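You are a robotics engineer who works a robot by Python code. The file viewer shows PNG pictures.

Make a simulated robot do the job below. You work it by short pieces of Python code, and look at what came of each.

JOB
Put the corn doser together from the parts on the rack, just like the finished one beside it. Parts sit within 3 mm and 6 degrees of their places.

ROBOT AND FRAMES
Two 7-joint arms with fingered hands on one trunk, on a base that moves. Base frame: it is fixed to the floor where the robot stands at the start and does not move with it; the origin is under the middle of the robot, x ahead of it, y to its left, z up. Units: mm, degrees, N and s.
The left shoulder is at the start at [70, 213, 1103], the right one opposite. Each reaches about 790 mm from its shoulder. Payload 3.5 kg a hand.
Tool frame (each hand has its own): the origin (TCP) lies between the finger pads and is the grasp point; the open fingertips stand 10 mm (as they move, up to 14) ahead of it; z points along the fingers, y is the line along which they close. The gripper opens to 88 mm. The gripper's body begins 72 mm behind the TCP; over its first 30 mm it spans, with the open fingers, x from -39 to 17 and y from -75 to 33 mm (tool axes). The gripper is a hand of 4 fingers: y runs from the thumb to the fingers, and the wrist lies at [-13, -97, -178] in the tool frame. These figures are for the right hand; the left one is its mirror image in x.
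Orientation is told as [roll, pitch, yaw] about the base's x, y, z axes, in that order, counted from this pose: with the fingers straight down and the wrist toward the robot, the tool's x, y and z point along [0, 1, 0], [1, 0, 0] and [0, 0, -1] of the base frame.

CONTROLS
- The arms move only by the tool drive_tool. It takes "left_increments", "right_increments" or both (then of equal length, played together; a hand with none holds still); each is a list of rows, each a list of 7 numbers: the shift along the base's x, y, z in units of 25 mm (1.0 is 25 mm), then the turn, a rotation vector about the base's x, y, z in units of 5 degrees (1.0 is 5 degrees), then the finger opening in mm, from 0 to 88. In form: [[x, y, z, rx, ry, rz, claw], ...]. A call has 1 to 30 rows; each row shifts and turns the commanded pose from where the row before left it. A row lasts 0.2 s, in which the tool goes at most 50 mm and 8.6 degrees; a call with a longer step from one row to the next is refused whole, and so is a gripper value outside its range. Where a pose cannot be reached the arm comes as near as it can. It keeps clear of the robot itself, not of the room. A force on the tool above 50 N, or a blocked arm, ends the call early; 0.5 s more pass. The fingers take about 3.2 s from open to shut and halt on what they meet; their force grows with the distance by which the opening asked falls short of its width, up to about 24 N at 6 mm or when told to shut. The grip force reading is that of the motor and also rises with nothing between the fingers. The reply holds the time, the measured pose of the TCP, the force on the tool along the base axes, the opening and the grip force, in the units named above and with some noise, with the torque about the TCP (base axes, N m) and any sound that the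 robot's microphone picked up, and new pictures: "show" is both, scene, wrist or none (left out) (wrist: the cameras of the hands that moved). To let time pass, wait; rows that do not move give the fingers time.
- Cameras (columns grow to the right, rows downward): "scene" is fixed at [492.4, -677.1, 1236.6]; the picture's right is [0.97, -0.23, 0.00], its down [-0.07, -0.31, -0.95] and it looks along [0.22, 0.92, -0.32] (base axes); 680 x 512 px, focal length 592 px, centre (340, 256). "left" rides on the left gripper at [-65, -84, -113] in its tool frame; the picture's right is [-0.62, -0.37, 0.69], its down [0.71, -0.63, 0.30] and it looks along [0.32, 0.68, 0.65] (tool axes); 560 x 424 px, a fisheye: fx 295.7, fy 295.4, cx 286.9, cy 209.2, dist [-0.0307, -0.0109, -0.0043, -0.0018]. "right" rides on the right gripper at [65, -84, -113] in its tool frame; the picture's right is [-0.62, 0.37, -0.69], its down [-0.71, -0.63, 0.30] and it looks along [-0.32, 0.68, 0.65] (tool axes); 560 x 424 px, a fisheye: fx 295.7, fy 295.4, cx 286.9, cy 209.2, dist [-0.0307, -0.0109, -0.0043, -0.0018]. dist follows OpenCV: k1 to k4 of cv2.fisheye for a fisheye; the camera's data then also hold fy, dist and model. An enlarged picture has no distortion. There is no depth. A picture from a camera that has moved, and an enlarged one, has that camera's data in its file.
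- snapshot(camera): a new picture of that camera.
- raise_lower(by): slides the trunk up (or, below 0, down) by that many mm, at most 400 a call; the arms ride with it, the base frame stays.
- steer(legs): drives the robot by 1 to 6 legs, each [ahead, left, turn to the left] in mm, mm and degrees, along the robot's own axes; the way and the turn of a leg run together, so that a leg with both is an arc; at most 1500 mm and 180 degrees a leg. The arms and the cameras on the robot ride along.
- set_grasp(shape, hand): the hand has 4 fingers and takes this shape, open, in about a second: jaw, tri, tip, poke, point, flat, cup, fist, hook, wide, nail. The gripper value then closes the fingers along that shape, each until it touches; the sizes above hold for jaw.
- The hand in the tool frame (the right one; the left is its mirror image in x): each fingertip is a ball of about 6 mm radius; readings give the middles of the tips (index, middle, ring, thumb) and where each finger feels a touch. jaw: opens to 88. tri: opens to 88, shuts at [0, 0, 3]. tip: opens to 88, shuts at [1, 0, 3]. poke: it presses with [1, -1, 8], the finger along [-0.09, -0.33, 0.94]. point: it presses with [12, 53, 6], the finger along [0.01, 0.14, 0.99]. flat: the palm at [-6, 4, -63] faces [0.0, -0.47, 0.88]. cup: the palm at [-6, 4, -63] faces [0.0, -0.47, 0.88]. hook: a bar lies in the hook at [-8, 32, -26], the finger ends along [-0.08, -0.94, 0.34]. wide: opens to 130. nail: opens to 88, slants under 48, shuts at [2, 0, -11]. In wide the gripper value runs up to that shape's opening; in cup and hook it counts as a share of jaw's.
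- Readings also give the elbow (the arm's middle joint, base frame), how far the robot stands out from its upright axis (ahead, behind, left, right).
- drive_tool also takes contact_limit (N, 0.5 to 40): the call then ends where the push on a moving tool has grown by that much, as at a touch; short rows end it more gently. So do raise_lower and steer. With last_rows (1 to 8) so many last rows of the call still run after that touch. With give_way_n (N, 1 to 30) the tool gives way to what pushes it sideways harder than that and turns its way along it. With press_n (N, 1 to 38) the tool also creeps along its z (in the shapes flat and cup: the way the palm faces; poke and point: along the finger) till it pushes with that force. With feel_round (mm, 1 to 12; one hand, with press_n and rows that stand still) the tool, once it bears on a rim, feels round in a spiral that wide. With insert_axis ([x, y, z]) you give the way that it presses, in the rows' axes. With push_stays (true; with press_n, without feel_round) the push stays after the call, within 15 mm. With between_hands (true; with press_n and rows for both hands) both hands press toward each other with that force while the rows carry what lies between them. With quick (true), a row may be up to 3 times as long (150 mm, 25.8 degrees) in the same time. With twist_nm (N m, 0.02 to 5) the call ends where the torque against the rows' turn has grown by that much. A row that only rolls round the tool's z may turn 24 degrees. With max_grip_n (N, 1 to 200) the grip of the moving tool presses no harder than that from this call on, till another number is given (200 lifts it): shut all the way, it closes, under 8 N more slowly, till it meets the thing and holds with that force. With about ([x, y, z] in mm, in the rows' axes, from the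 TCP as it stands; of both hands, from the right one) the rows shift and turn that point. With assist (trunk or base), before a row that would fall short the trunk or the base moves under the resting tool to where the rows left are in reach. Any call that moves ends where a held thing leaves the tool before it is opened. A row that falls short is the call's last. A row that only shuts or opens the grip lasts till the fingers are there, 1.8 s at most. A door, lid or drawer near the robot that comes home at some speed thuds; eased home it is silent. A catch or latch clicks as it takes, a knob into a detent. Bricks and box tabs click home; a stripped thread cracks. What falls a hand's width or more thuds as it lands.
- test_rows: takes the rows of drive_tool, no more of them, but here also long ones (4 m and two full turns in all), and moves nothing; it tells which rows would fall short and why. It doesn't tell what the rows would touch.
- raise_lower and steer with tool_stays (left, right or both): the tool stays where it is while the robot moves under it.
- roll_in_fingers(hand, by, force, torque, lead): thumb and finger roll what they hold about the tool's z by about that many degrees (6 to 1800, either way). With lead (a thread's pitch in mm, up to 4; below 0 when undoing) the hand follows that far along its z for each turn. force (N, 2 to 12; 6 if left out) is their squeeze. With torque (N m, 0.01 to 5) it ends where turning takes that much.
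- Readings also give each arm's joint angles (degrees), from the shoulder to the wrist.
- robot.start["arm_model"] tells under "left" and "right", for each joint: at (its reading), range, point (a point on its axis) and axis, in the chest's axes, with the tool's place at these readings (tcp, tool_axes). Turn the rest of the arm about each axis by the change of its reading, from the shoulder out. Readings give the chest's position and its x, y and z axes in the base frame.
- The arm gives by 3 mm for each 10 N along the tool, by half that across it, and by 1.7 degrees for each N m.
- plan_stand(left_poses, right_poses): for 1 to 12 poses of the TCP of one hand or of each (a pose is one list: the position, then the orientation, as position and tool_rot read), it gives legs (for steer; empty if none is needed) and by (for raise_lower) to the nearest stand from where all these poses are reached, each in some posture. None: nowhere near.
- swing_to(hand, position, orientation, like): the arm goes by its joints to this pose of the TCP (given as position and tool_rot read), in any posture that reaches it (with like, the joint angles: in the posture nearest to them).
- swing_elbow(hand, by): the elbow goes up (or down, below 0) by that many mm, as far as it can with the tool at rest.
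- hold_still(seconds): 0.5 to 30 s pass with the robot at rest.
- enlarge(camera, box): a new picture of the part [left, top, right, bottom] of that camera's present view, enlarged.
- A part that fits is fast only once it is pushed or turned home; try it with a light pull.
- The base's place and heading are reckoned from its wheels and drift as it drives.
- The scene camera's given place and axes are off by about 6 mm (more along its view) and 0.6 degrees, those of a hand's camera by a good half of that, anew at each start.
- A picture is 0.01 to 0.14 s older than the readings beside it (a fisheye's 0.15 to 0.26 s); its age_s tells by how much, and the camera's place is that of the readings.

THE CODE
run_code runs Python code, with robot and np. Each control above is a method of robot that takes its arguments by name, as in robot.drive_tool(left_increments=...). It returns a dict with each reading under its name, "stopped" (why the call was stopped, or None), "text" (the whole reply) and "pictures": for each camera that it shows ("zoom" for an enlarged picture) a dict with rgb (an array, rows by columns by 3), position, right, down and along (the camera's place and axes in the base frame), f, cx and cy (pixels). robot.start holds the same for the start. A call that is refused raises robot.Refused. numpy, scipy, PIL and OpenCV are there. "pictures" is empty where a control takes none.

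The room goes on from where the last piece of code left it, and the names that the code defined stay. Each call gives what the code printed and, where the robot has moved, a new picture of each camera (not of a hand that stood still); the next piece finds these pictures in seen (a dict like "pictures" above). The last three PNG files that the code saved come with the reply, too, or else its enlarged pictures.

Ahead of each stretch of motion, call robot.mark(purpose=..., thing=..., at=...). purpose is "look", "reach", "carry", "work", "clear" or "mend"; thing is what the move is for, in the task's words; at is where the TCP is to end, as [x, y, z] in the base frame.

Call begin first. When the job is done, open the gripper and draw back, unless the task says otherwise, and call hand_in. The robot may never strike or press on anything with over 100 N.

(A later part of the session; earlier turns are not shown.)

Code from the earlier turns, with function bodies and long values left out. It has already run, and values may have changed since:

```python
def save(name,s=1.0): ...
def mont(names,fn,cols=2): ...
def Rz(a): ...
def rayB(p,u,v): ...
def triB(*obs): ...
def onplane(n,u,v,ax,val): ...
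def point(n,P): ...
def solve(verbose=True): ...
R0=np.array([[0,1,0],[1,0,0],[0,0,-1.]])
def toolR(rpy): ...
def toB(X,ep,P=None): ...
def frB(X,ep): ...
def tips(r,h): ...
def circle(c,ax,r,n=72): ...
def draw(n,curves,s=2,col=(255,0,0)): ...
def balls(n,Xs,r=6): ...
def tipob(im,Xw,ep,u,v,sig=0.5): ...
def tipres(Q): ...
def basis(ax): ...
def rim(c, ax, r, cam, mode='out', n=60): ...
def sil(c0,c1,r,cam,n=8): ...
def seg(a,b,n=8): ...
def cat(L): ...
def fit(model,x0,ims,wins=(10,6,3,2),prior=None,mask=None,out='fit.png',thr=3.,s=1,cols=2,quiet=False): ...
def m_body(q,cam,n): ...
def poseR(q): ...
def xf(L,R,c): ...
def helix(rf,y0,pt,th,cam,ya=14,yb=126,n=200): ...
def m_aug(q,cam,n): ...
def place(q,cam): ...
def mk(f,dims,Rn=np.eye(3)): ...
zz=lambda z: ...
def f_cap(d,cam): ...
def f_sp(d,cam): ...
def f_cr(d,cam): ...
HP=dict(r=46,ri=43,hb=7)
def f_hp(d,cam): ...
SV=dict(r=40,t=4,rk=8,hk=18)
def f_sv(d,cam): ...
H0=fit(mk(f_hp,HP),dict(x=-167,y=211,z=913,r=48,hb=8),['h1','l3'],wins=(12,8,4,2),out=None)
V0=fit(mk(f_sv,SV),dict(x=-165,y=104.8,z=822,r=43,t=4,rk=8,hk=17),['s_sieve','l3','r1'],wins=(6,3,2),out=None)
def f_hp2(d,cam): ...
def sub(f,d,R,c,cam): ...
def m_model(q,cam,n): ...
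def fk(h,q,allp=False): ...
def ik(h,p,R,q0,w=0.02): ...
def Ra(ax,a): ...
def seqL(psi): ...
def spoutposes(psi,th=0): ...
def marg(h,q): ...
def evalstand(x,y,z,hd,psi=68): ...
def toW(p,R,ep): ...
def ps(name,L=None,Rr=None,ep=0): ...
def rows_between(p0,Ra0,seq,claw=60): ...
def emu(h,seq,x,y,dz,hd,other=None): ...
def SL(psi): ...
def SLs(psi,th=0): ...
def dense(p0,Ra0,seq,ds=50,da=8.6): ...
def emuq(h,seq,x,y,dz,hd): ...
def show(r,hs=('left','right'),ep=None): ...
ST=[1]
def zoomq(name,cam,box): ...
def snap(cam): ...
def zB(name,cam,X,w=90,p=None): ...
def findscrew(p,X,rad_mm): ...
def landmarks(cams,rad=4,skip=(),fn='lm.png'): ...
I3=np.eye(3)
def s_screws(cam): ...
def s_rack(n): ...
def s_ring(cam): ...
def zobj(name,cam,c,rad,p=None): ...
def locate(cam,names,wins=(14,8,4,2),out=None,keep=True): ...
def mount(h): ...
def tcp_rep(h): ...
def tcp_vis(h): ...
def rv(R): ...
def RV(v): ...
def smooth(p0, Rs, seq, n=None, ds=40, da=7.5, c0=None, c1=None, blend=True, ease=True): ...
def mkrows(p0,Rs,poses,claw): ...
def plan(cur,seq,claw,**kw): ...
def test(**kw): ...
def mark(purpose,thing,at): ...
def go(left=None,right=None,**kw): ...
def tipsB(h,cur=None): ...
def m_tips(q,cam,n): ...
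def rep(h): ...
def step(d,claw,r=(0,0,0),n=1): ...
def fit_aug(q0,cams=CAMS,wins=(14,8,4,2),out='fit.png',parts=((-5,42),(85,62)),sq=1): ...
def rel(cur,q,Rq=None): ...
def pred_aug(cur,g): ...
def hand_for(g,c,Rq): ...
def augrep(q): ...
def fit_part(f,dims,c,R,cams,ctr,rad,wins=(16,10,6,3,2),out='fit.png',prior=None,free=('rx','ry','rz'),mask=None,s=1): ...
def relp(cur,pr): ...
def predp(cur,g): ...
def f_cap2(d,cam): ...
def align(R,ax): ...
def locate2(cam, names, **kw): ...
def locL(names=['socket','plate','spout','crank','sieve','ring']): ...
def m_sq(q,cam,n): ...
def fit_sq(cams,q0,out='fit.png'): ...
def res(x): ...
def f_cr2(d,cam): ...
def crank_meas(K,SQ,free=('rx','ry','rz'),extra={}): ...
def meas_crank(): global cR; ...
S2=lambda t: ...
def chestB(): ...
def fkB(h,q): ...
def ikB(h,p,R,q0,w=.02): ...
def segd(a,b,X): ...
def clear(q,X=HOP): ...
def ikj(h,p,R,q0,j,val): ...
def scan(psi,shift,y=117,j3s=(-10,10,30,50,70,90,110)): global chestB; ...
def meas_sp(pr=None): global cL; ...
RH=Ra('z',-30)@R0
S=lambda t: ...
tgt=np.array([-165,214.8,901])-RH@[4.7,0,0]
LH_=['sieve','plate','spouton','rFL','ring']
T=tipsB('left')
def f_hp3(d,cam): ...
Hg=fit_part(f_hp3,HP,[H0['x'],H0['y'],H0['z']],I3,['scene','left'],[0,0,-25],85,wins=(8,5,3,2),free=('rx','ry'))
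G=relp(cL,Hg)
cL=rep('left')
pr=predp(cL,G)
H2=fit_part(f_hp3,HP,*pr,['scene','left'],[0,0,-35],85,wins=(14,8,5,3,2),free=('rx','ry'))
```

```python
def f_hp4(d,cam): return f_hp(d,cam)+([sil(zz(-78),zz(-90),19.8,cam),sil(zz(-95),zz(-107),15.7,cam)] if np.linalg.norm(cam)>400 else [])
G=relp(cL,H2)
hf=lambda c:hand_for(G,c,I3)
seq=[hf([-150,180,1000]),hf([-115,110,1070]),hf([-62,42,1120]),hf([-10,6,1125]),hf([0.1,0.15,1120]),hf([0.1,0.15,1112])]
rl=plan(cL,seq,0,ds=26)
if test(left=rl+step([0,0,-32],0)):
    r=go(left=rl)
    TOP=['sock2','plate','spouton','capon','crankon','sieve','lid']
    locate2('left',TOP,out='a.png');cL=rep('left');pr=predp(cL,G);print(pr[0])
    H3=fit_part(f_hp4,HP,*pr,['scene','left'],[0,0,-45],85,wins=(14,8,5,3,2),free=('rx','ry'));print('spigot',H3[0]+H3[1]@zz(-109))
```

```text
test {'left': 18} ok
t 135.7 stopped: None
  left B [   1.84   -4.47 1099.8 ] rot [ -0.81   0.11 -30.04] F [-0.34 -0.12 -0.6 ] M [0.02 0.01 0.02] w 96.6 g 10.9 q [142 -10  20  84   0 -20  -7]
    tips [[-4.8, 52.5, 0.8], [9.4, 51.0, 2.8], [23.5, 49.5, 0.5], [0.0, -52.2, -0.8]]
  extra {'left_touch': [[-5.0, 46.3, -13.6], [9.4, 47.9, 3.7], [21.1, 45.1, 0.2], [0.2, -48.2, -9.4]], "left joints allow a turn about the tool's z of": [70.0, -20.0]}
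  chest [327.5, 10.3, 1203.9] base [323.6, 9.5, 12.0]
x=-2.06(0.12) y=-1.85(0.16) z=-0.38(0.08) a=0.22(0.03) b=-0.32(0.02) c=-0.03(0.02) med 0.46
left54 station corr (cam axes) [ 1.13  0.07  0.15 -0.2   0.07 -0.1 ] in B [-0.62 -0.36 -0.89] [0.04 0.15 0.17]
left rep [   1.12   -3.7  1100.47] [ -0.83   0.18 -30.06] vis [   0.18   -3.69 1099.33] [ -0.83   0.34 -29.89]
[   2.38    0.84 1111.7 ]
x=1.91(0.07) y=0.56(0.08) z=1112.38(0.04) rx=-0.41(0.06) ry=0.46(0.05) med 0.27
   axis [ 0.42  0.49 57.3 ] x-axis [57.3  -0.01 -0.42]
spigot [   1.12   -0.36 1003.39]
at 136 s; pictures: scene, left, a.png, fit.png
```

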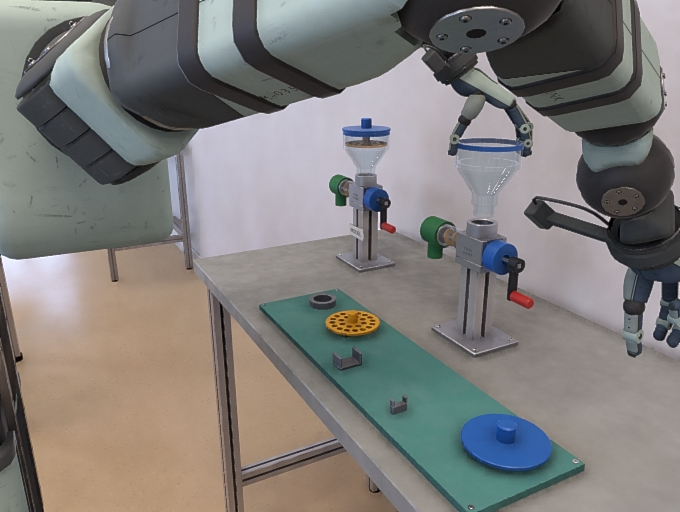

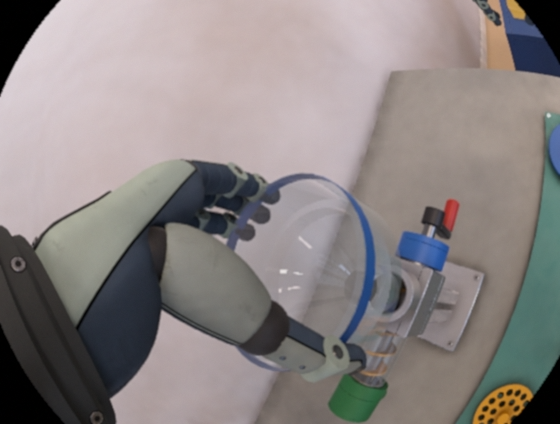

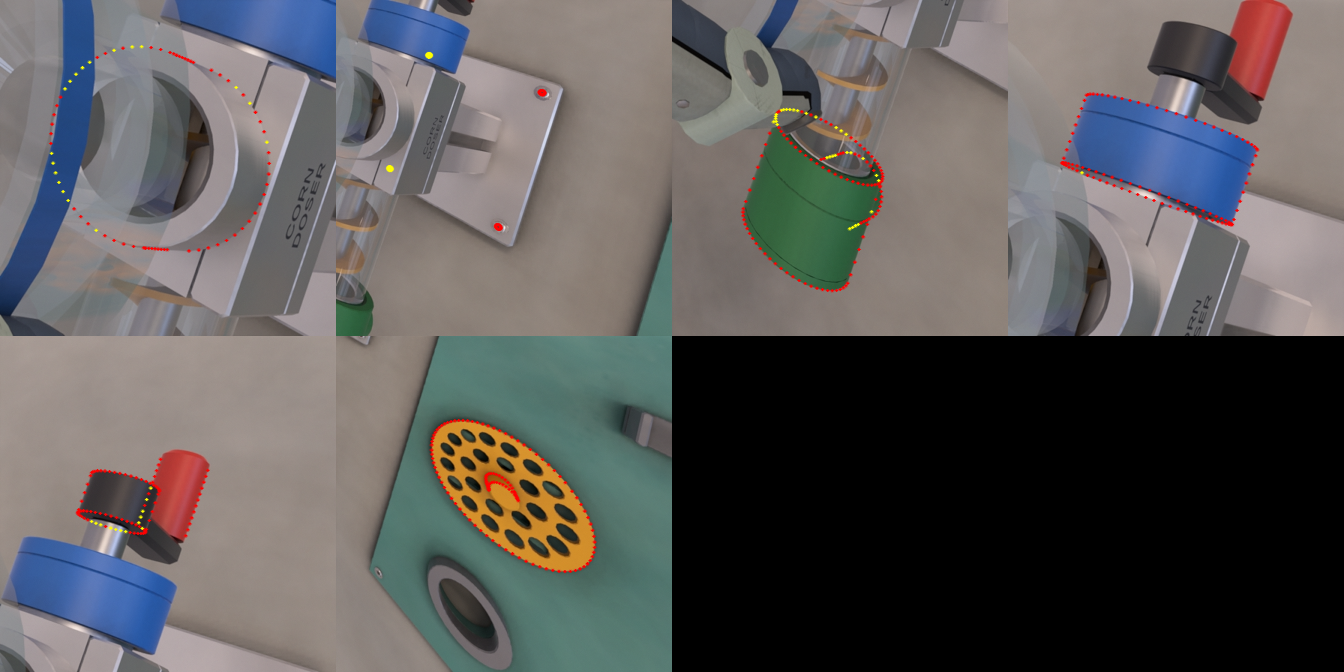

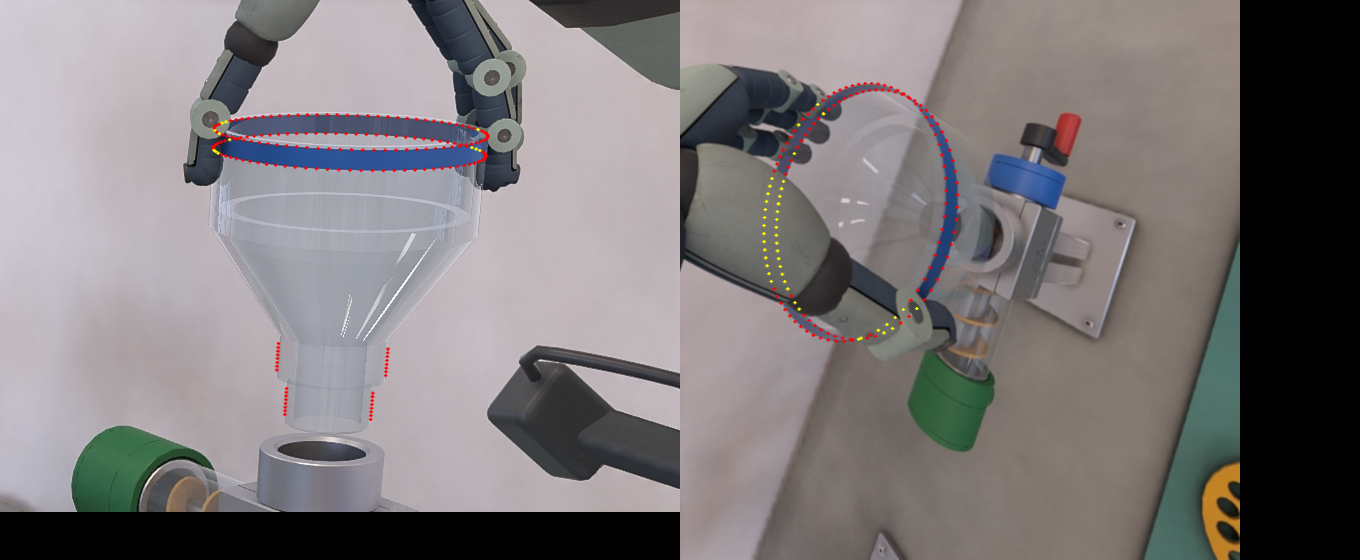

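```python
G=relp(cL,H3)
H1=hf([0.2,0.15,1106.5])
mark('work','hopper',H1[0]-[0,0,21])
r=go(left=plan(cL,[H1],0,n=3,ease=False)+step([0,0,-24.5],0,n=11),contact_limit=7)
locate2('left',TOP);cL=rep('left');pr=predp(cL,G);print(pr[0])
H4=fit_part(f_hp3,HP,*pr,['scene','left'],[0,0,-45],85,wins=(10,8,5,3,2),free=('rx','ry'));print('spigot',H4[0]+H4[1]@zz(-109))
```

```text
t 138.8 stopped: None
  left B [  -1.88   -2.86 1072.2 ] rot [ -0.35  -0.12 -29.94] F [-0.49 -0.7   1.9 ] M [ 0.03  0.02 -0.01] w 94.2 g 11.2 q [139 -11  20  86   1 -16  -7]
    tips [[-4.8, 52.6, 0.7], [9.4, 51.0, 2.8], [23.0, 48.4, -0.3], [0.3, -54.5, 0.3]]
  extra {'left_touch': [[-5.0, 46.8, -14.0], [8.3, 47.5, 2.7], [20.5, 45.5, 1.2], [0.5, -48.1, -14.4]], "left joints allow a turn about the tool's z of": [80.0, -10.0]}
  chest [327.1, 10.0, 1204.1] base [323.6, 9.5, 12.0]
x=-1.29(0.16) y=-0.43(0.15) z=-1.47(0.09) a=0.02(0.03) b=-0.06(0.04) c=0.07(0.02) med 0.44
left55 station corr (cam axes) [-0.84 -0.24  0.14 -0.16  0.16 -0.07] in B [0.68 0.07 0.56] [0.02 0.21 0.11]
left rep [  -2.05   -3.63 1072.43] [ -0.34  -0.12 -29.96] vis [  -1.79   -3.34 1072.64] [ -0.38   0.09 -29.85]
[  -0.14    0.83 1085.72]
x=-0.20(0.07) y=0.76(0.07) z=1084.94(0.04) rx=0.00(0.05) ry=-0.17(0.06) med 0.26
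   axis [-0.1   0.11 57.3 ] x-axis [57.3   0.03  0.1 ]
spigot [  0.     0.55 975.94]
at 139 s; pictures: scene, left, fit.png
```

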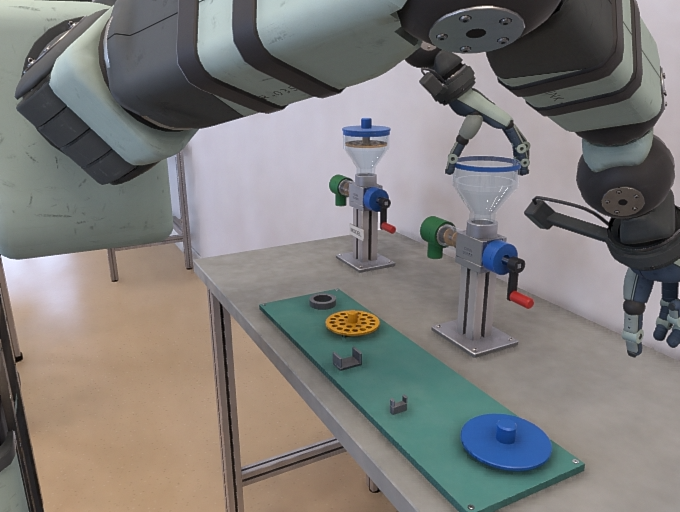

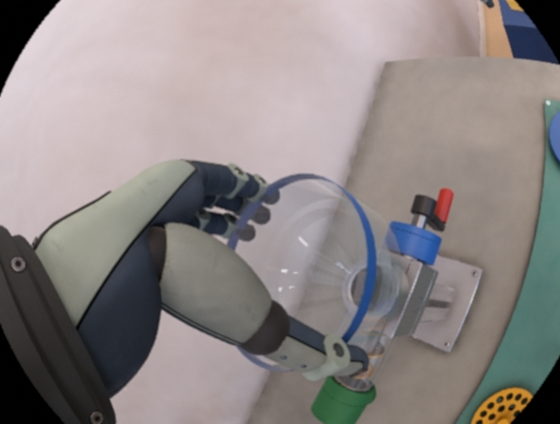

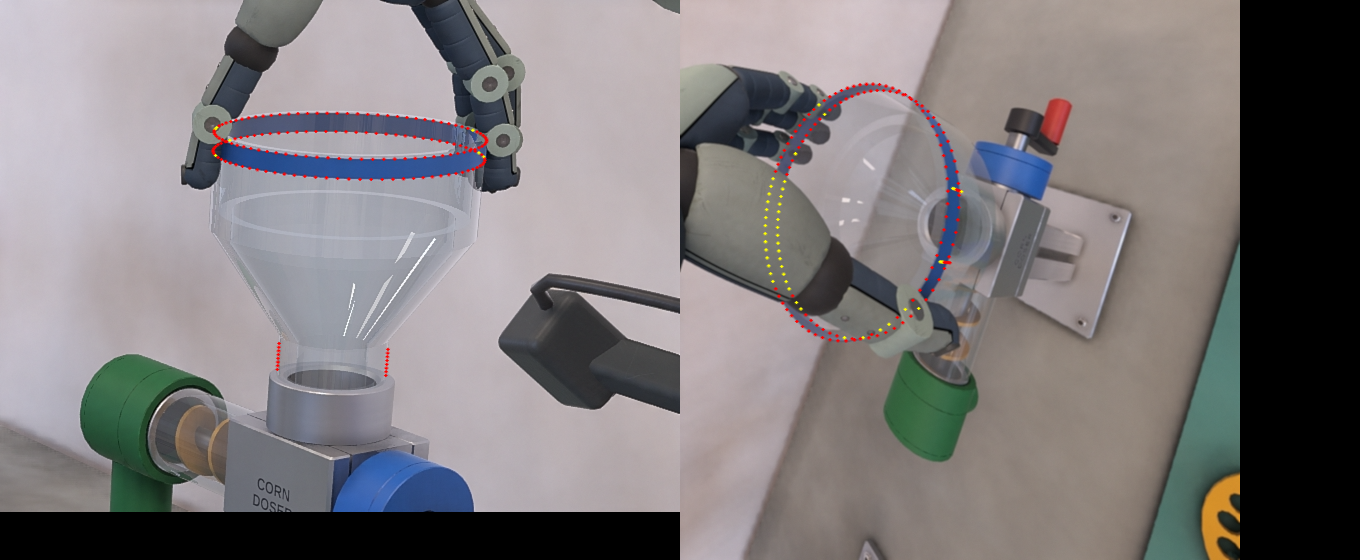

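```python
r=go(left=step([0,0,-3.0],0,n=3),contact_limit=8)
locate2('left',TOP);cL=rep('left')
H5=fit_part(f_hp3,HP,*H4,['scene','left'],[0,0,-45],85,wins=(10,8,5,3,2),free=('rx','ry'),out=None)
```

```text
t 139.6 stopped: None
  left B [  -1.37   -2.9  1071.7 ] rot [ -0.35  -0.12 -30.04] F [ 0.14 -0.66  7.9 ] M [0.09 0.12 0.01] w 94.2 g 11.1 q [139 -11  20  85   0 -16  -7]
    tips [[-4.8, 52.6, 0.7], [9.4, 51.0, 2.8], [23.0, 48.4, -0.3], [0.3, -54.5, 0.3]]
  extra {'left_touch': [[-4.2, 46.1, -14.4], [8.7, 46.6, 3.0], [20.6, 45.2, 0.2], [0.3, -47.7, -13.8]], "left joints allow a turn about the tool's z of": [80.0, -10.0]}
  chest [326.6, 9.4, 1203.2] base [323.6, 9.5, 12.0]
x=0.59(0.16) y=0.03(0.16) z=0.02(0.09) a=0.00(0.03) b=0.08(0.04) c=-0.02(0.02) med 0.47
left56 station corr (cam axes) [-0.45 -0.15 -0.29 -0.14  0.08 -0.08] in B [0.09 0.04 0.55] [0.02 0.13 0.12]
left rep [  -1.58   -3.66 1071.97] [ -0.33  -0.14 -29.98] vis [  -1.76   -3.38 1072.3 ] [ -0.35  -0.01 -29.86]
x=-0.21(0.07) y=0.66(0.07) z=1084.93(0.04) rx=-0.01(0.06) ry=0.05(0.06) med 0.27
   axis [-0.06  0.13 57.3 ] x-axis [57.3   0.03  0.06]
at 140 s; pictures: scene, 1331_zoom.png, 1335_zoom.png, 1337_zoom.png
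```

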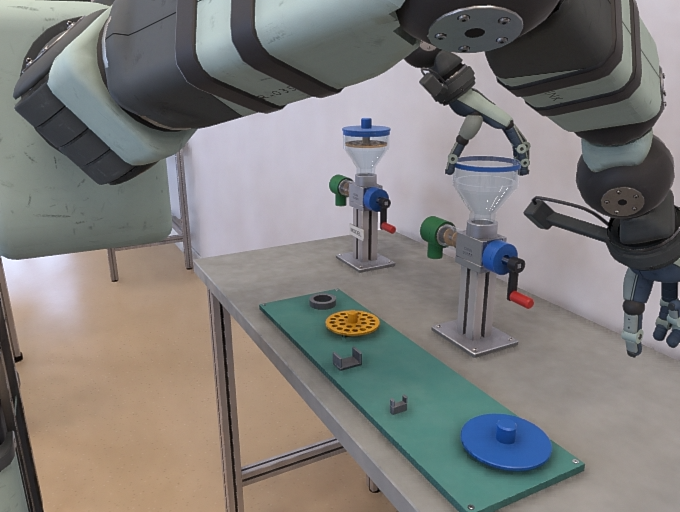

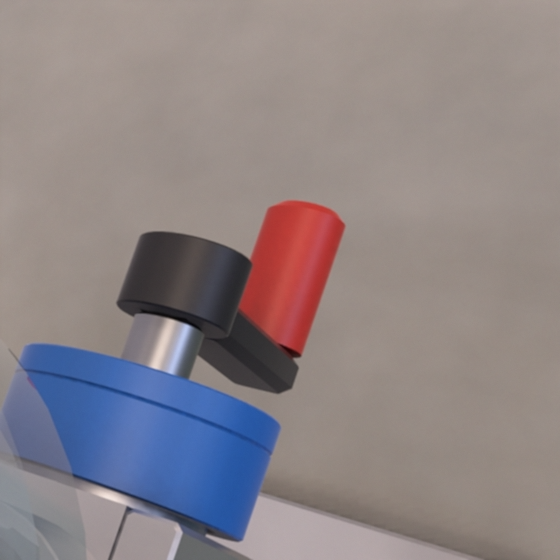

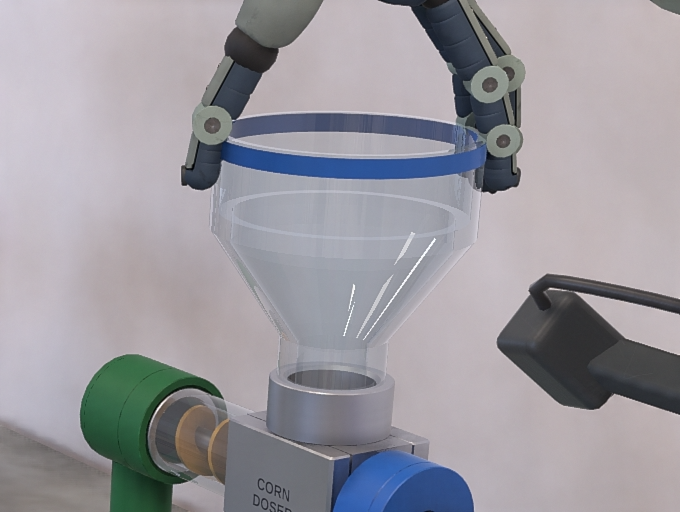

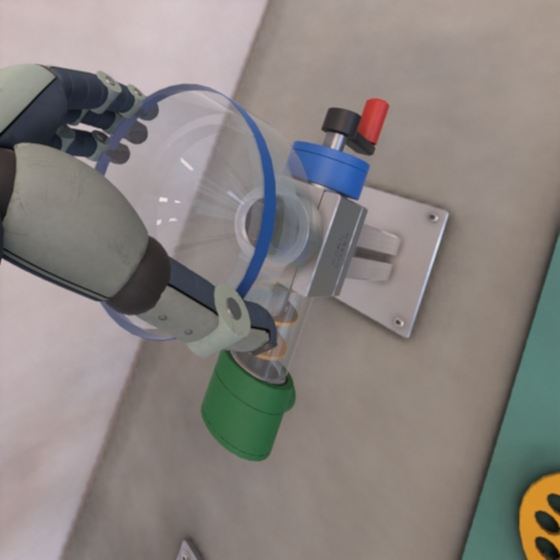

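```python
r=go(left=step([0,0,-3.0],0,n=3),contact_limit=8)
locate2('left',TOP);cL=rep('left')
H6=fit_part(f_hp3,HP,*H4,['scene','left'],[0,0,-45],85,wins=(10,8,5,3,2),free=('rx','ry'))
```

```text
t 140.5 stopped: None
  left B [  -2.     -4.49 1072.4 ] rot [ -0.27  -0.24 -29.94] F [-1.57  0.31 12.4 ] M [0.15 0.17 0.01] w 94.2 g 11.1 q [139 -11  20  85   1 -16  -7]
    tips [[-4.8, 52.6, 0.7], [9.4, 51.0, 2.8], [23.0, 48.4, -0.3], [0.3, -54.5, 0.3]]
  extra {'left_touch': [[-5.0, 45.9, -14.0], [8.6, 47.0, 3.3], [20.9, 45.1, 0.0], [0.0, -47.5, -15.5]], "left joints allow a turn about the tool's z of": [80.0, -10.0]}
  chest [325.4, 9.5, 1203.5] base [323.6, 9.5, 12.0]
x=1.01(0.17) y=-0.73(0.15) z=-0.07(0.10) a=0.02(0.03) b=0.04(0.04) c=-0.08(0.02) med 0.47
left57 station corr (cam axes) [-0.13  0.7  -1.15 -0.17  0.02 -0.14] in B [-0.92  0.77  0.62] [-0.01  0.09  0.2 ]
left rep [  -0.54   -4.69 1071.5 ] [ -0.29  -0.19 -29.99] vis [  -1.68   -3.58 1071.96] [ -0.32  -0.11 -29.78]
x=-0.09(0.07) y=0.56(0.07) z=1084.90(0.04) rx=0.05(0.06) ry=0.10(0.06) med 0.26
   axis [-0.    0.06 57.3 ] x-axis [57.3   0.03  0.  ]
at 141 s; pictures: scene, fit.png
```

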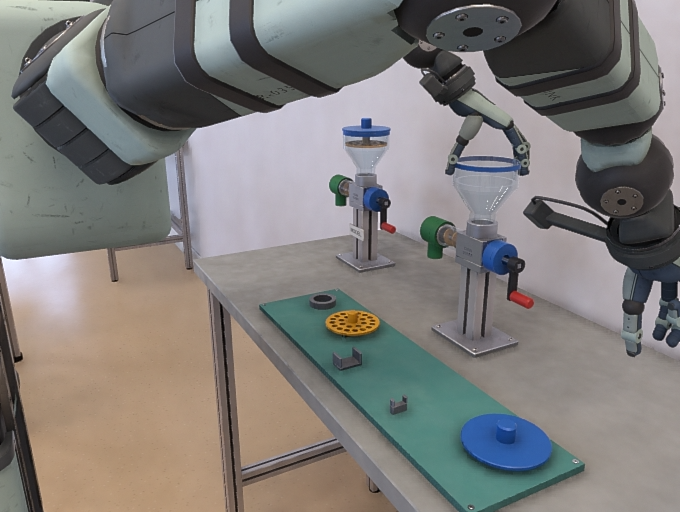

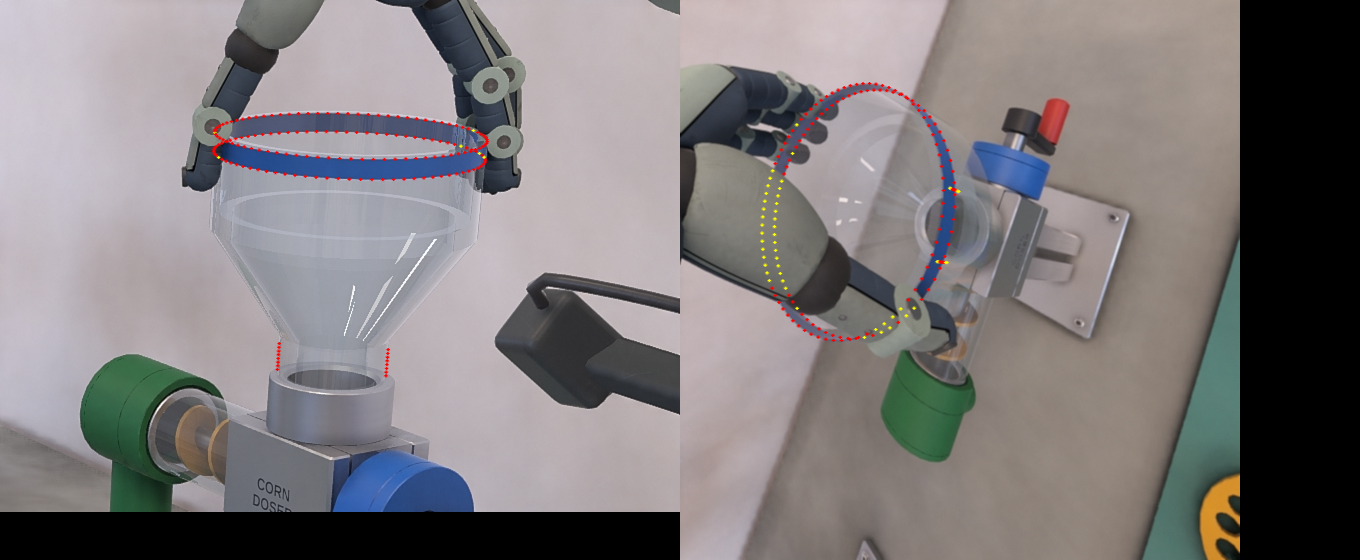

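```python
mark('clear','hopper',cL[0]+[0,0,42])
r=go(left=step([0,0,6.6],0,n=3)+step([0,0,0],116)+plan((np.zeros(3),I3),[([0,0,42],I3)],116,n=5))
r=robot.set_grasp(shape='tri',hand='left');last=r;ST[0]+=1
locate2('left',TOP);cL=rep('left')
H7=fit_part(f_hp3,HP,*H4,['scene','left'],[0,0,-45],85,wins=(10,8,5,3,2),free=('rx','ry'))
RS=Ra('z',-20)@R0
seq=[([-70,25,1112],Ra('z',-28)@R0),([-128,62,1060],Ra('z',-25)@R0),([-162,100,920],RS),([-165,105,860],RS)]
rl=plan(cL,seq,28,ds=32)
mark('reach','sieve',[-165,105,834.5])
if test(left=rl+step([0,0,-26],28)):
    r=go(left=rl)
    locate2('left',['sieve','plate','lid','rFR','rBR'],out='a.png');cL=rep('left')
```

```text
t 144.2 stopped: None
  left B [  -3.86   -4.1  1111.6 ] rot [ -0.17   0.15 -29.94] F [ 0.42  0.41 -0.4 ] M [ 0.01 -0.   -0.03] w 115.8 g 0.0 q [144 -10  20  84   0 -21  -7]
    tips [[-4.6, 63.6, -6.7], [8.9, 63.8, -5.3], [23.1, 64.2, -9.8], [0.1, -64.1, -6.7]]
  extra {"left joints allow a turn about the tool's z of": [70.0, -20.0]}
  chest [328.2, 10.3, 1204.1] base [323.6, 9.5, 12.0]
x=-1.52(0.14) y=-0.10(0.17) z=0.86(0.08) a=-0.04(0.03) b=-0.00(0.02) c=0.19(0.02) med 0.32
left59 station corr (cam axes) [-0.52  0.77  0.56 -0.06  0.08  0.01] in B [ 0.6   0.87 -0.24] [0.04 0.1  0.01]
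left rep [  -3.29   -4.17 1112.47] [ -0.37   0.08 -29.89] vis [  -2.87   -3.22 1112.07] [ -0.36   0.18 -29.88]
x=-0.50(0.07) y=0.79(0.08) z=1084.88(0.04) rx=0.09(0.06) ry=0.18(0.06) med 0.27
   axis [ 0.08  0.02 57.3 ] x-axis [57.3   0.03 -0.08]
test {'left': 16} ok
t 148.9 stopped: None
  left B [-163.23  105.78  860.7 ] rot [  0.24  -0.35 -20.44] F [0.37 0.63 0.8 ] M [-0.01  0.    0.01] w 28.2 g 0.0 q [121  -8  15 126   8  42  -3]
    tips [[-7.6, 20.3, 2.9], [8.3, 20.2, 3.4], [21.1, -6.2, -45.5], [0.1, -19.9, 1.9]]
  extra {"left joints allow a turn about the tool's z of": [170.0, -30.0]}
  chest [327.2, 10.9, 1204.0] base [323.6, 9.5, 12.0]
x=2.11(0.11) y=2.88(0.17) z=-1.17(0.20) a=-0.05(0.06) b=0.09(0.05) c=-0.10(0.03) med 0.23
left60 station corr (cam axes) [ 1.13 -1.44 -2.   -0.12 -0.05 -0.02] in B [-1.65 -1.93  0.93] [0.07 0.01 0.11]
left rep [-164.    105.78  860.54] [  0.32  -0.36 -20.39] vis [-165.74  104.18  861.5 ] [  0.39  -0.33 -20.28]
at 149 s; pictures: scene, left, fit.png, a.png
```

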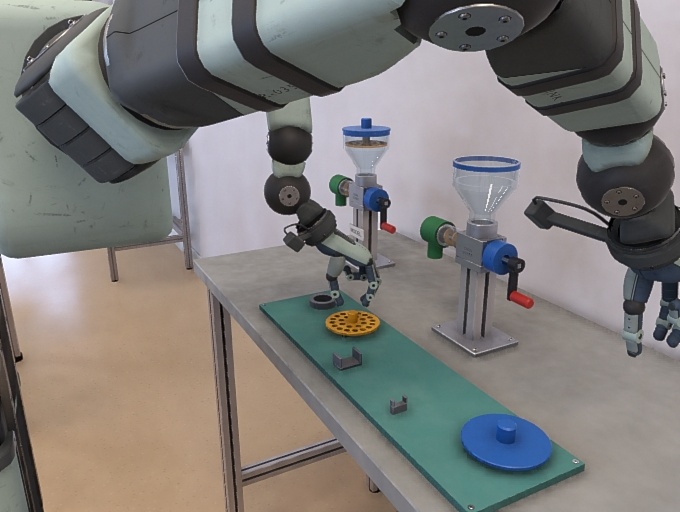

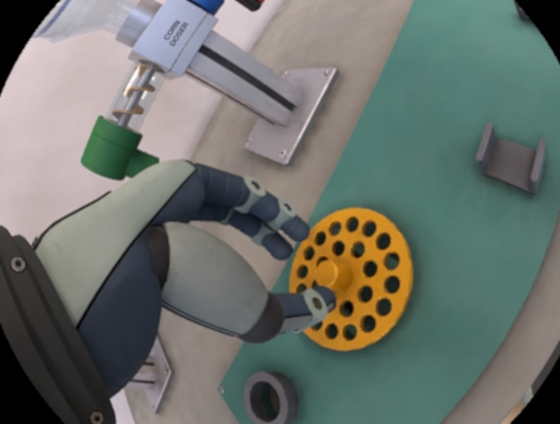

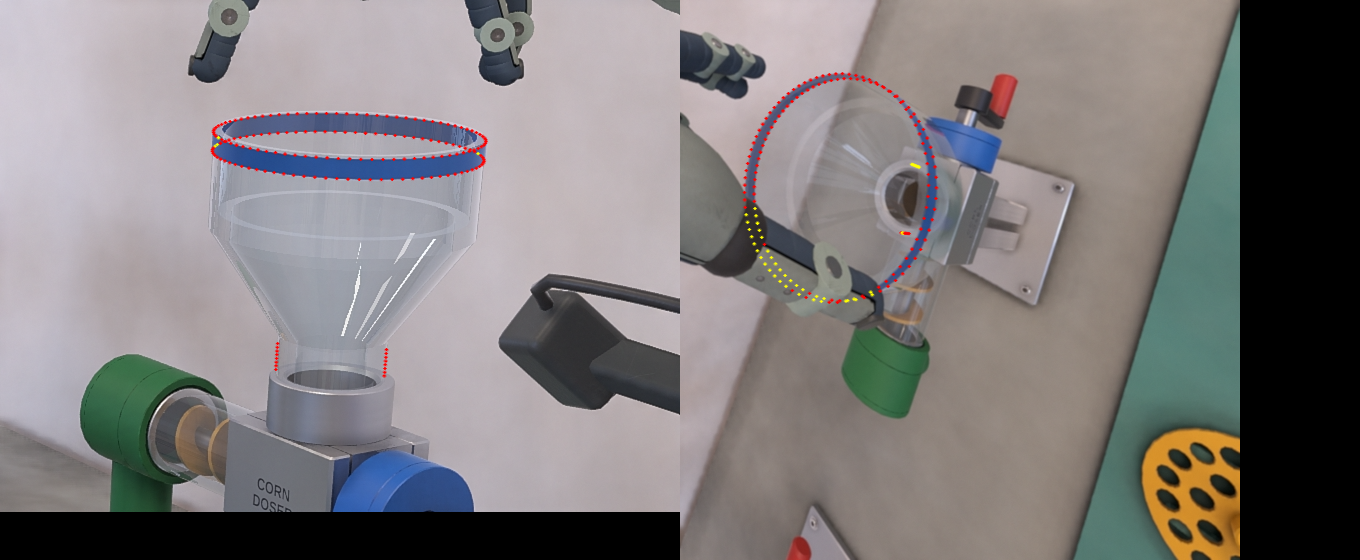

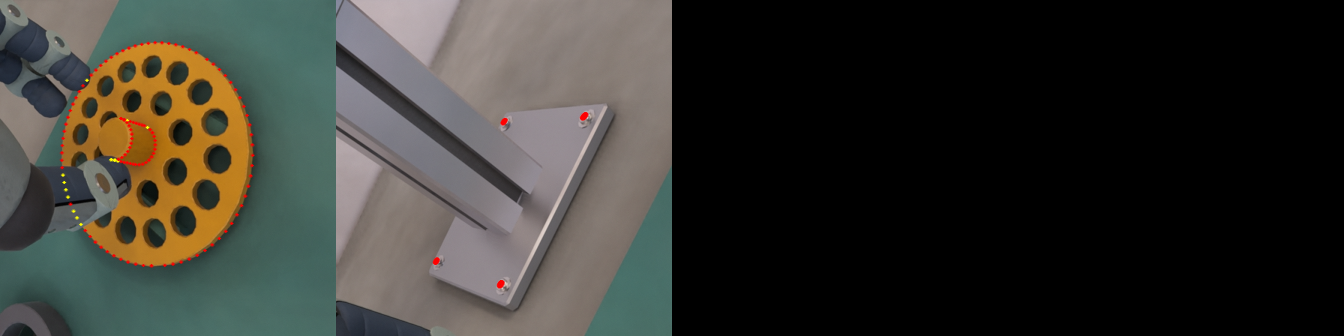

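```python
a=robot.snapshot(camera='scene')['pictures']['scene']['rgb'];b=robot.snapshot(camera='left')['pictures']['left']['rgb']
from PIL import Image
Image.fromarray(a).save('s.png');Image.fromarray(b).save('l.png')
print(tipsB('left'))
```

```text
[[-149.31   90.03  858.63]
 [-143.89  104.98  858.26]
 [-164.55  125.86  907.14]
 [-184.36  111.18  859.51]]
at 149 s; pictures: s.png, l.png
```

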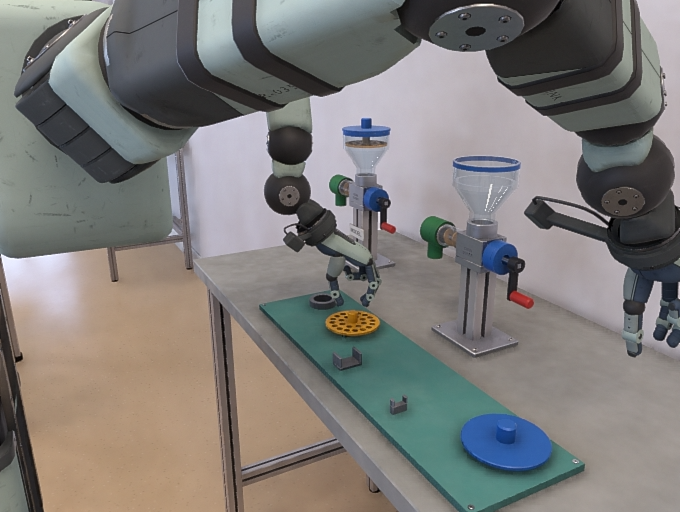

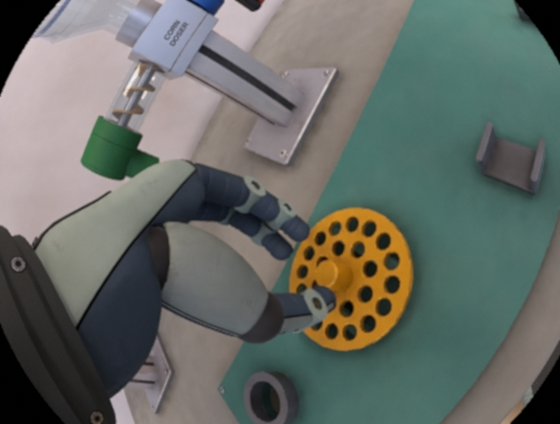

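```python
kn=np.array([V0['x'],V0['y'],834.7])-1.2*RS[:,1]
mark('reach','sieve',kn)
rows=plan(cL,[(kn,RS)],28,n=5)
r=go(left=rows,contact_limit=5)
locate2('left',['sieve','ring','plate','spouton','sFL'],out='loc.png');cL=rep('left');print(kn,tipsB('left'))
```

```text
t 150.8 stopped: None
  left B [-164.85  106.31  834.7 ] rot [ -0.22  -0.06 -19.94] F [-0.39  0.1   0.4 ] M [ 0.01  0.01 -0.01] w 28.2 g 0.1 q [116  -8  14 122   7  44  -4]
    tips [[-7.6, 20.3, 2.9], [8.3, 20.2, 3.4], [21.1, -6.2, -45.5], [0.1, -19.9, 1.9]]
  extra {"left joints allow a turn about the tool's z of": [170.0, -230.0]}
  chest [327.2, 10.8, 1204.0] base [323.6, 9.5, 12.0]
x=-1.73(0.05) y=-0.61(0.10) z=-0.03(0.13) a=-0.08(0.03) b=0.15(0.03) c=0.03(0.02) med 0.31
left61 station corr (cam axes) [-0.14 -1.52 -0.67 -0.08 -0.2   0.05] in B [ 0.1  -1.33  1.  ] [ 0.15 -0.14  0.09]
left rep [-166.82  106.6   834.15] [ -0.2   -0.09 -19.87] vis [-166.51  105.69  835.46] [ -0.03  -0.2  -19.78]
[-166.1   105.37  834.7 ] [[-149.97   91.66  832.63]
 [-144.68  106.65  832.13]
 [-165.35  127.69  880.94]
 [-185.2   112.51  833.49]]
at 151 s; pictures: scene, left, loc.png
```

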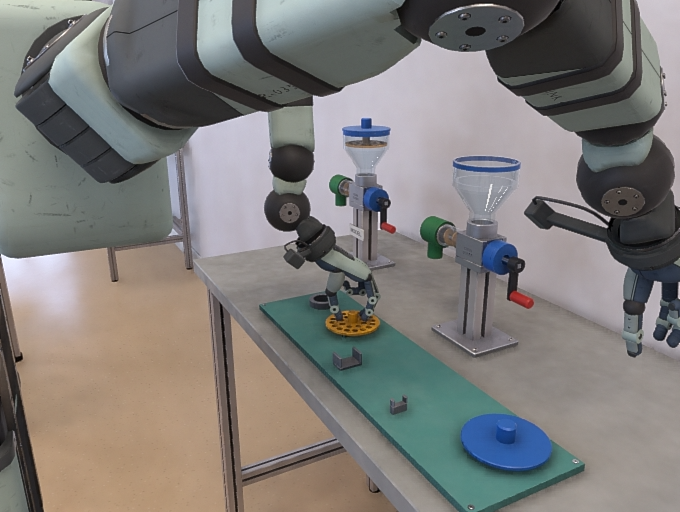

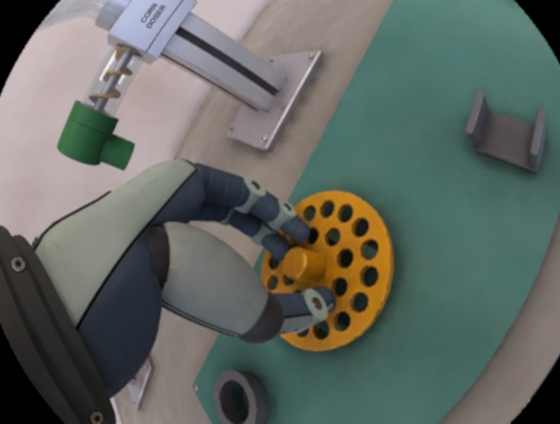

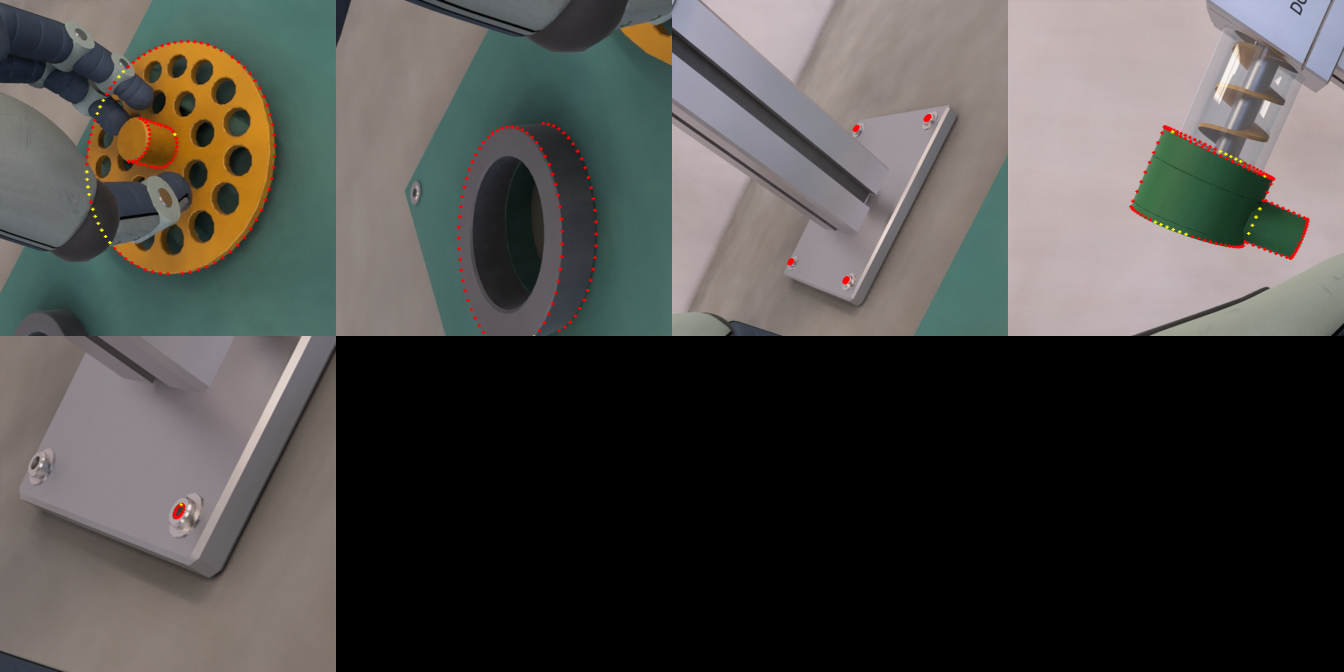

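```python
r=go(left=step((0,0,0),0,n=2),max_grip_n=8)
print(r['text'])
locate2('left',['ring','plate','spouton','sFL'],out='loc.png');cL=rep('left')
S1=fit_part(f_sv,SV,np.array([V0['x'],V0['y'],V0['z']]),I3,['scene','left'],np.zeros(3),50,wins=(10,8,5,3,2),free=('rx','ry'),out='fit.png');print(S1[0],tipsB('left'))
```

```text
t 152.7 stopped: None
  left B [-164.78  106.19  834.7 ] rot [ -0.22  -0.06 -19.94] F [ 0.5  -0.44 -0.4 ] M [-0.04  0.    0.03] w 11.1 g 6.4 q [116  -8  14 122   7  44  -4]
    tips [[-7.2, 6.6, 2.6], [6.8, 10.2, 2.7], [21.5, -6.2, -50.2], [-0.2, -14.1, 2.0]]
  extra {'left_mean force': [0.19, -0.04, 0.08], 'left_touch': [[-3.4, 4.3, 3.0], [4.3, 6.1, 3.1], None, [0.4, -8.7, 2.3]], 'right_mean force': [0.01, 0.15, -0.03], "left joints allow a turn about the tool's z of": [170.0, -230.0]}
  chest [327.3, 10.8, 1204.0] base [323.6, 9.5, 12.0]
clock: 152.7
left_position: [720.4, 183.5, 834.7]
left_tool_rot: [-0.2, -0.1, -5.1]
left_wrist_force: [0.6, -0.3, -0.4]
left_mean force: [0.19, -0.04, 0.08]
left_moment: [-0.04, -0.01, 0.03]
left_gripper_width: 11.1
left_grip_force: 6.4
left_shape: tri
left_fingertips: [[-7.2, 6.6, 2.6], [6.8, 10.2, 2.7], [21.5, -6.2, -50.2], [-0.2, -14.1, 2.0]]
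left_touch: [[-3.4, 4.3, 3.0], [4.3, 6.1, 3.1], -, [0.4, -8.7, 2.3]]
left_joint angles: [115.5, -8.1, 13.7, 122.4, 6.6, 44.0, -3.6]
left_elbow: [629.0, 242.8, 1306.2]
right_position: [918.6, -225.4, 966.1]
right_tool_rot: [0.2, -0.3, 15.1]
right_wrist_force: [-0.2, -0.9, -0.1]
right_mean force: [0.01, 0.15, -0.03]
right_moment: [0.02, 0.0, -0.02]
right_gripper_width: 36.4
right_grip_force: 0.1
right_shape: tri
right_fingertips: [[6.8, 24.3, 3.3], [-6.5, 23.7, 2.3], [-21.2, -5.4, -46.6], [-1.8, -25.3, 1.9]]
right_joint angles: [129.4, 62.2, 34.9, 104.4, 36.1, 9.0, -56.3]
right_elbow: [617.1, -402.3, 1283.2]
left joints allow a turn about the tool's z of: [170.0, -230.0]
trunk travel left (down, up): [-767.0, 73.0]
robot x, y, heading: [323.6, 9.5, 12.0]
stands out: [588.0, 265.0, 271.0, 543.0]
chest position: [327.3, 10.8, 1204.0]
chest axes: [[0.9788, 0.2049, -0.0031], [-0.2049, 0.9788, 0.0014], [0.0034, -0.0008, 1.0]]
x=-0.06(0.11) y=0.61(0.21) z=0.44(0.21) a=-0.01(0.03) b=-0.02(0.05) c=-0.04(0.04) med 0.30
left62 station corr (cam axes) [ 0.41 -1.94 -0.38 -0.12 -0.2   0.03] in B [ 0.16 -1.94  0.56] [ 0.16 -0.12  0.12]
left rep [-166.78  106.57  834.15] [ -0.21  -0.09 -19.87] vis [-166.47  105.13  835.  ] [ -0.03  -0.18 -19.75]
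x=-167.38(0.04) y=106.64(0.04) z=822.39(0.05) rx=0.27(0.07) ry=0.01(0.08) med 0.24
   axis [ 0.01 -0.27 57.3 ] x-axis [57.3   0.   -0.01]
[-167.38  106.64  822.39] [[-162.68   96.12  832.42]
 [-154.56  108.07  832.33]
 [-165.19  127.51  885.18]
 [-179.8   109.7   832.95]]
at 153 s; pictures: scene, left, loc.png, fit.png
```

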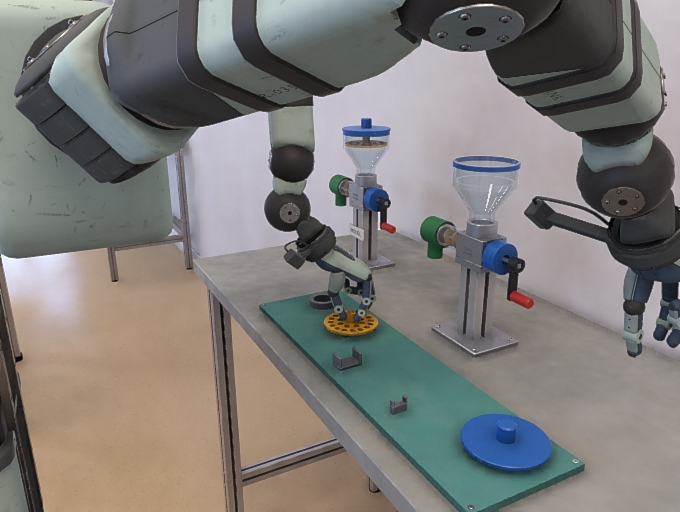

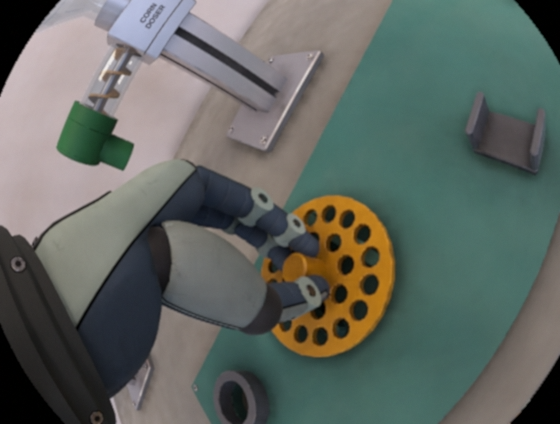

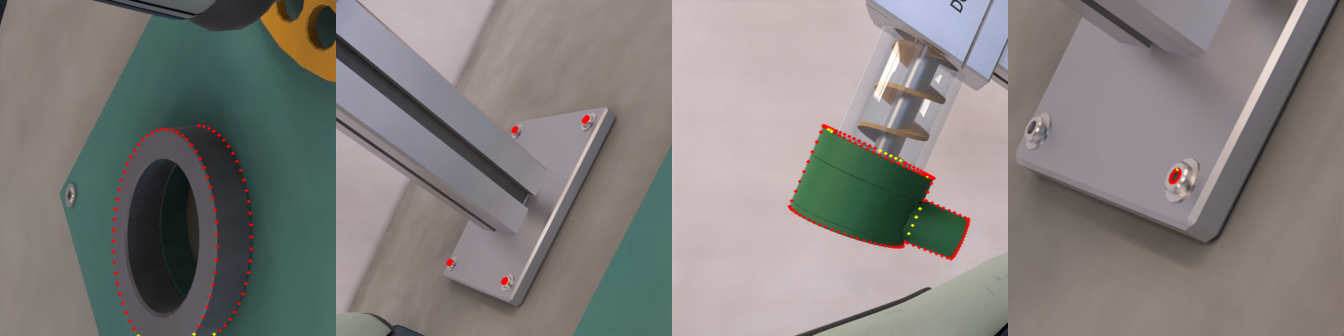

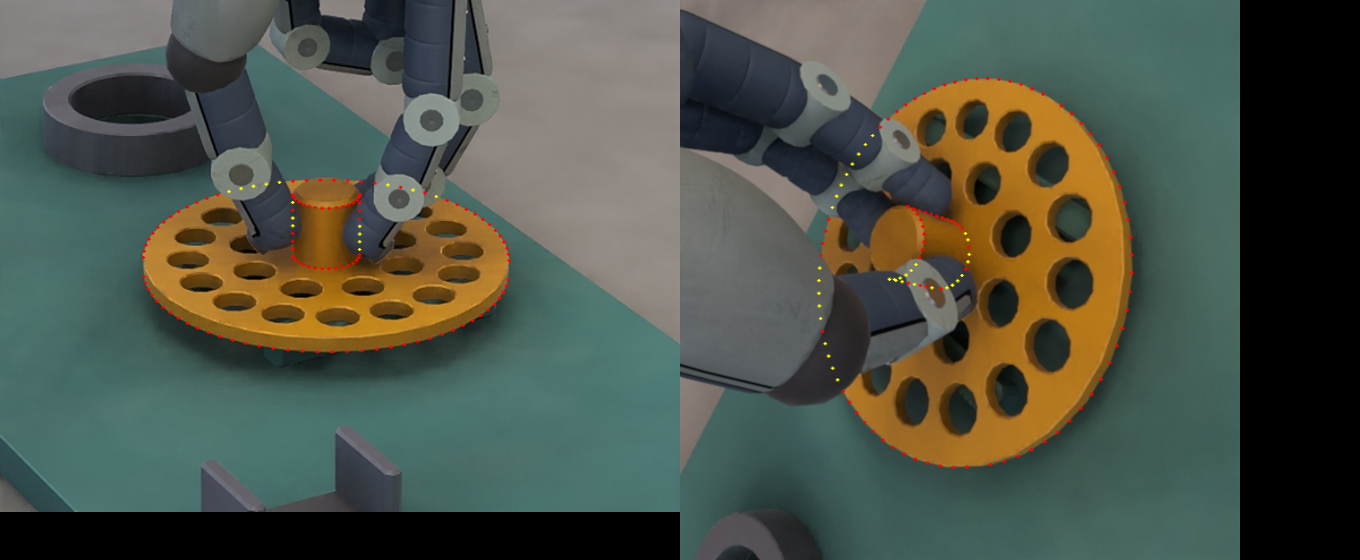

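```python
GS=relp(cL,S1);print(GS[0])
pS,RSp=hand_for(GS,[H7[0][0],H7[0][1],1100.],I3);print(pS,rv(RSp@R0.T))
seq=[(cL[0]+[0,0,40],cL[1]),(np.array([-150,94,1010.]),RSp),(np.array([-125,78,1090.]),RSp),(np.array([-92,58,1125.]),RSp),(np.array([-40,25,1130.]),RSp),(pS+[-8,5,10],RSp),(pS,RSp)]
rows=plan(cL,seq,0,ds=30)
test(left=rows+step((0,0,-42),0,n=3))
poses=smooth(*cL,seq,ds=30)
for p,R in poses:
    c,_=predp((p,R),GS);print(c.round(0),round(np.hypot(c[0],c[1])))
```

```text
[ 1.11 -1.41 12.6 ]
[   0.41   -0.66 1112.61] [ -0.3   -0.24 -19.75]
test {'left': 21} ok
[-167.  107.  830.] 198
[-167.  107.  849.] 198
[-166.  106.  876.] 196
[-163.  103.  902.] 193
[-159.  101.  929.] 189
[-156.   99.  955.] 185
[-153.   97.  982.] 181
[-148.   93. 1008.] 175
[-140.   88. 1033.] 165
[-132.   83. 1058.] 156
[-122.   77. 1081.] 144
[-105.   67. 1099.] 125
[ -87.   55. 1113.] 103
[ -64.   41. 1115.] 76
[ -41.   27. 1117.] 49
[ -19.   13. 1112.] 23
[  -5.    4. 1106.] 6
[  -0.    1. 1100.] 1
at 153 s; pictures: scene
```

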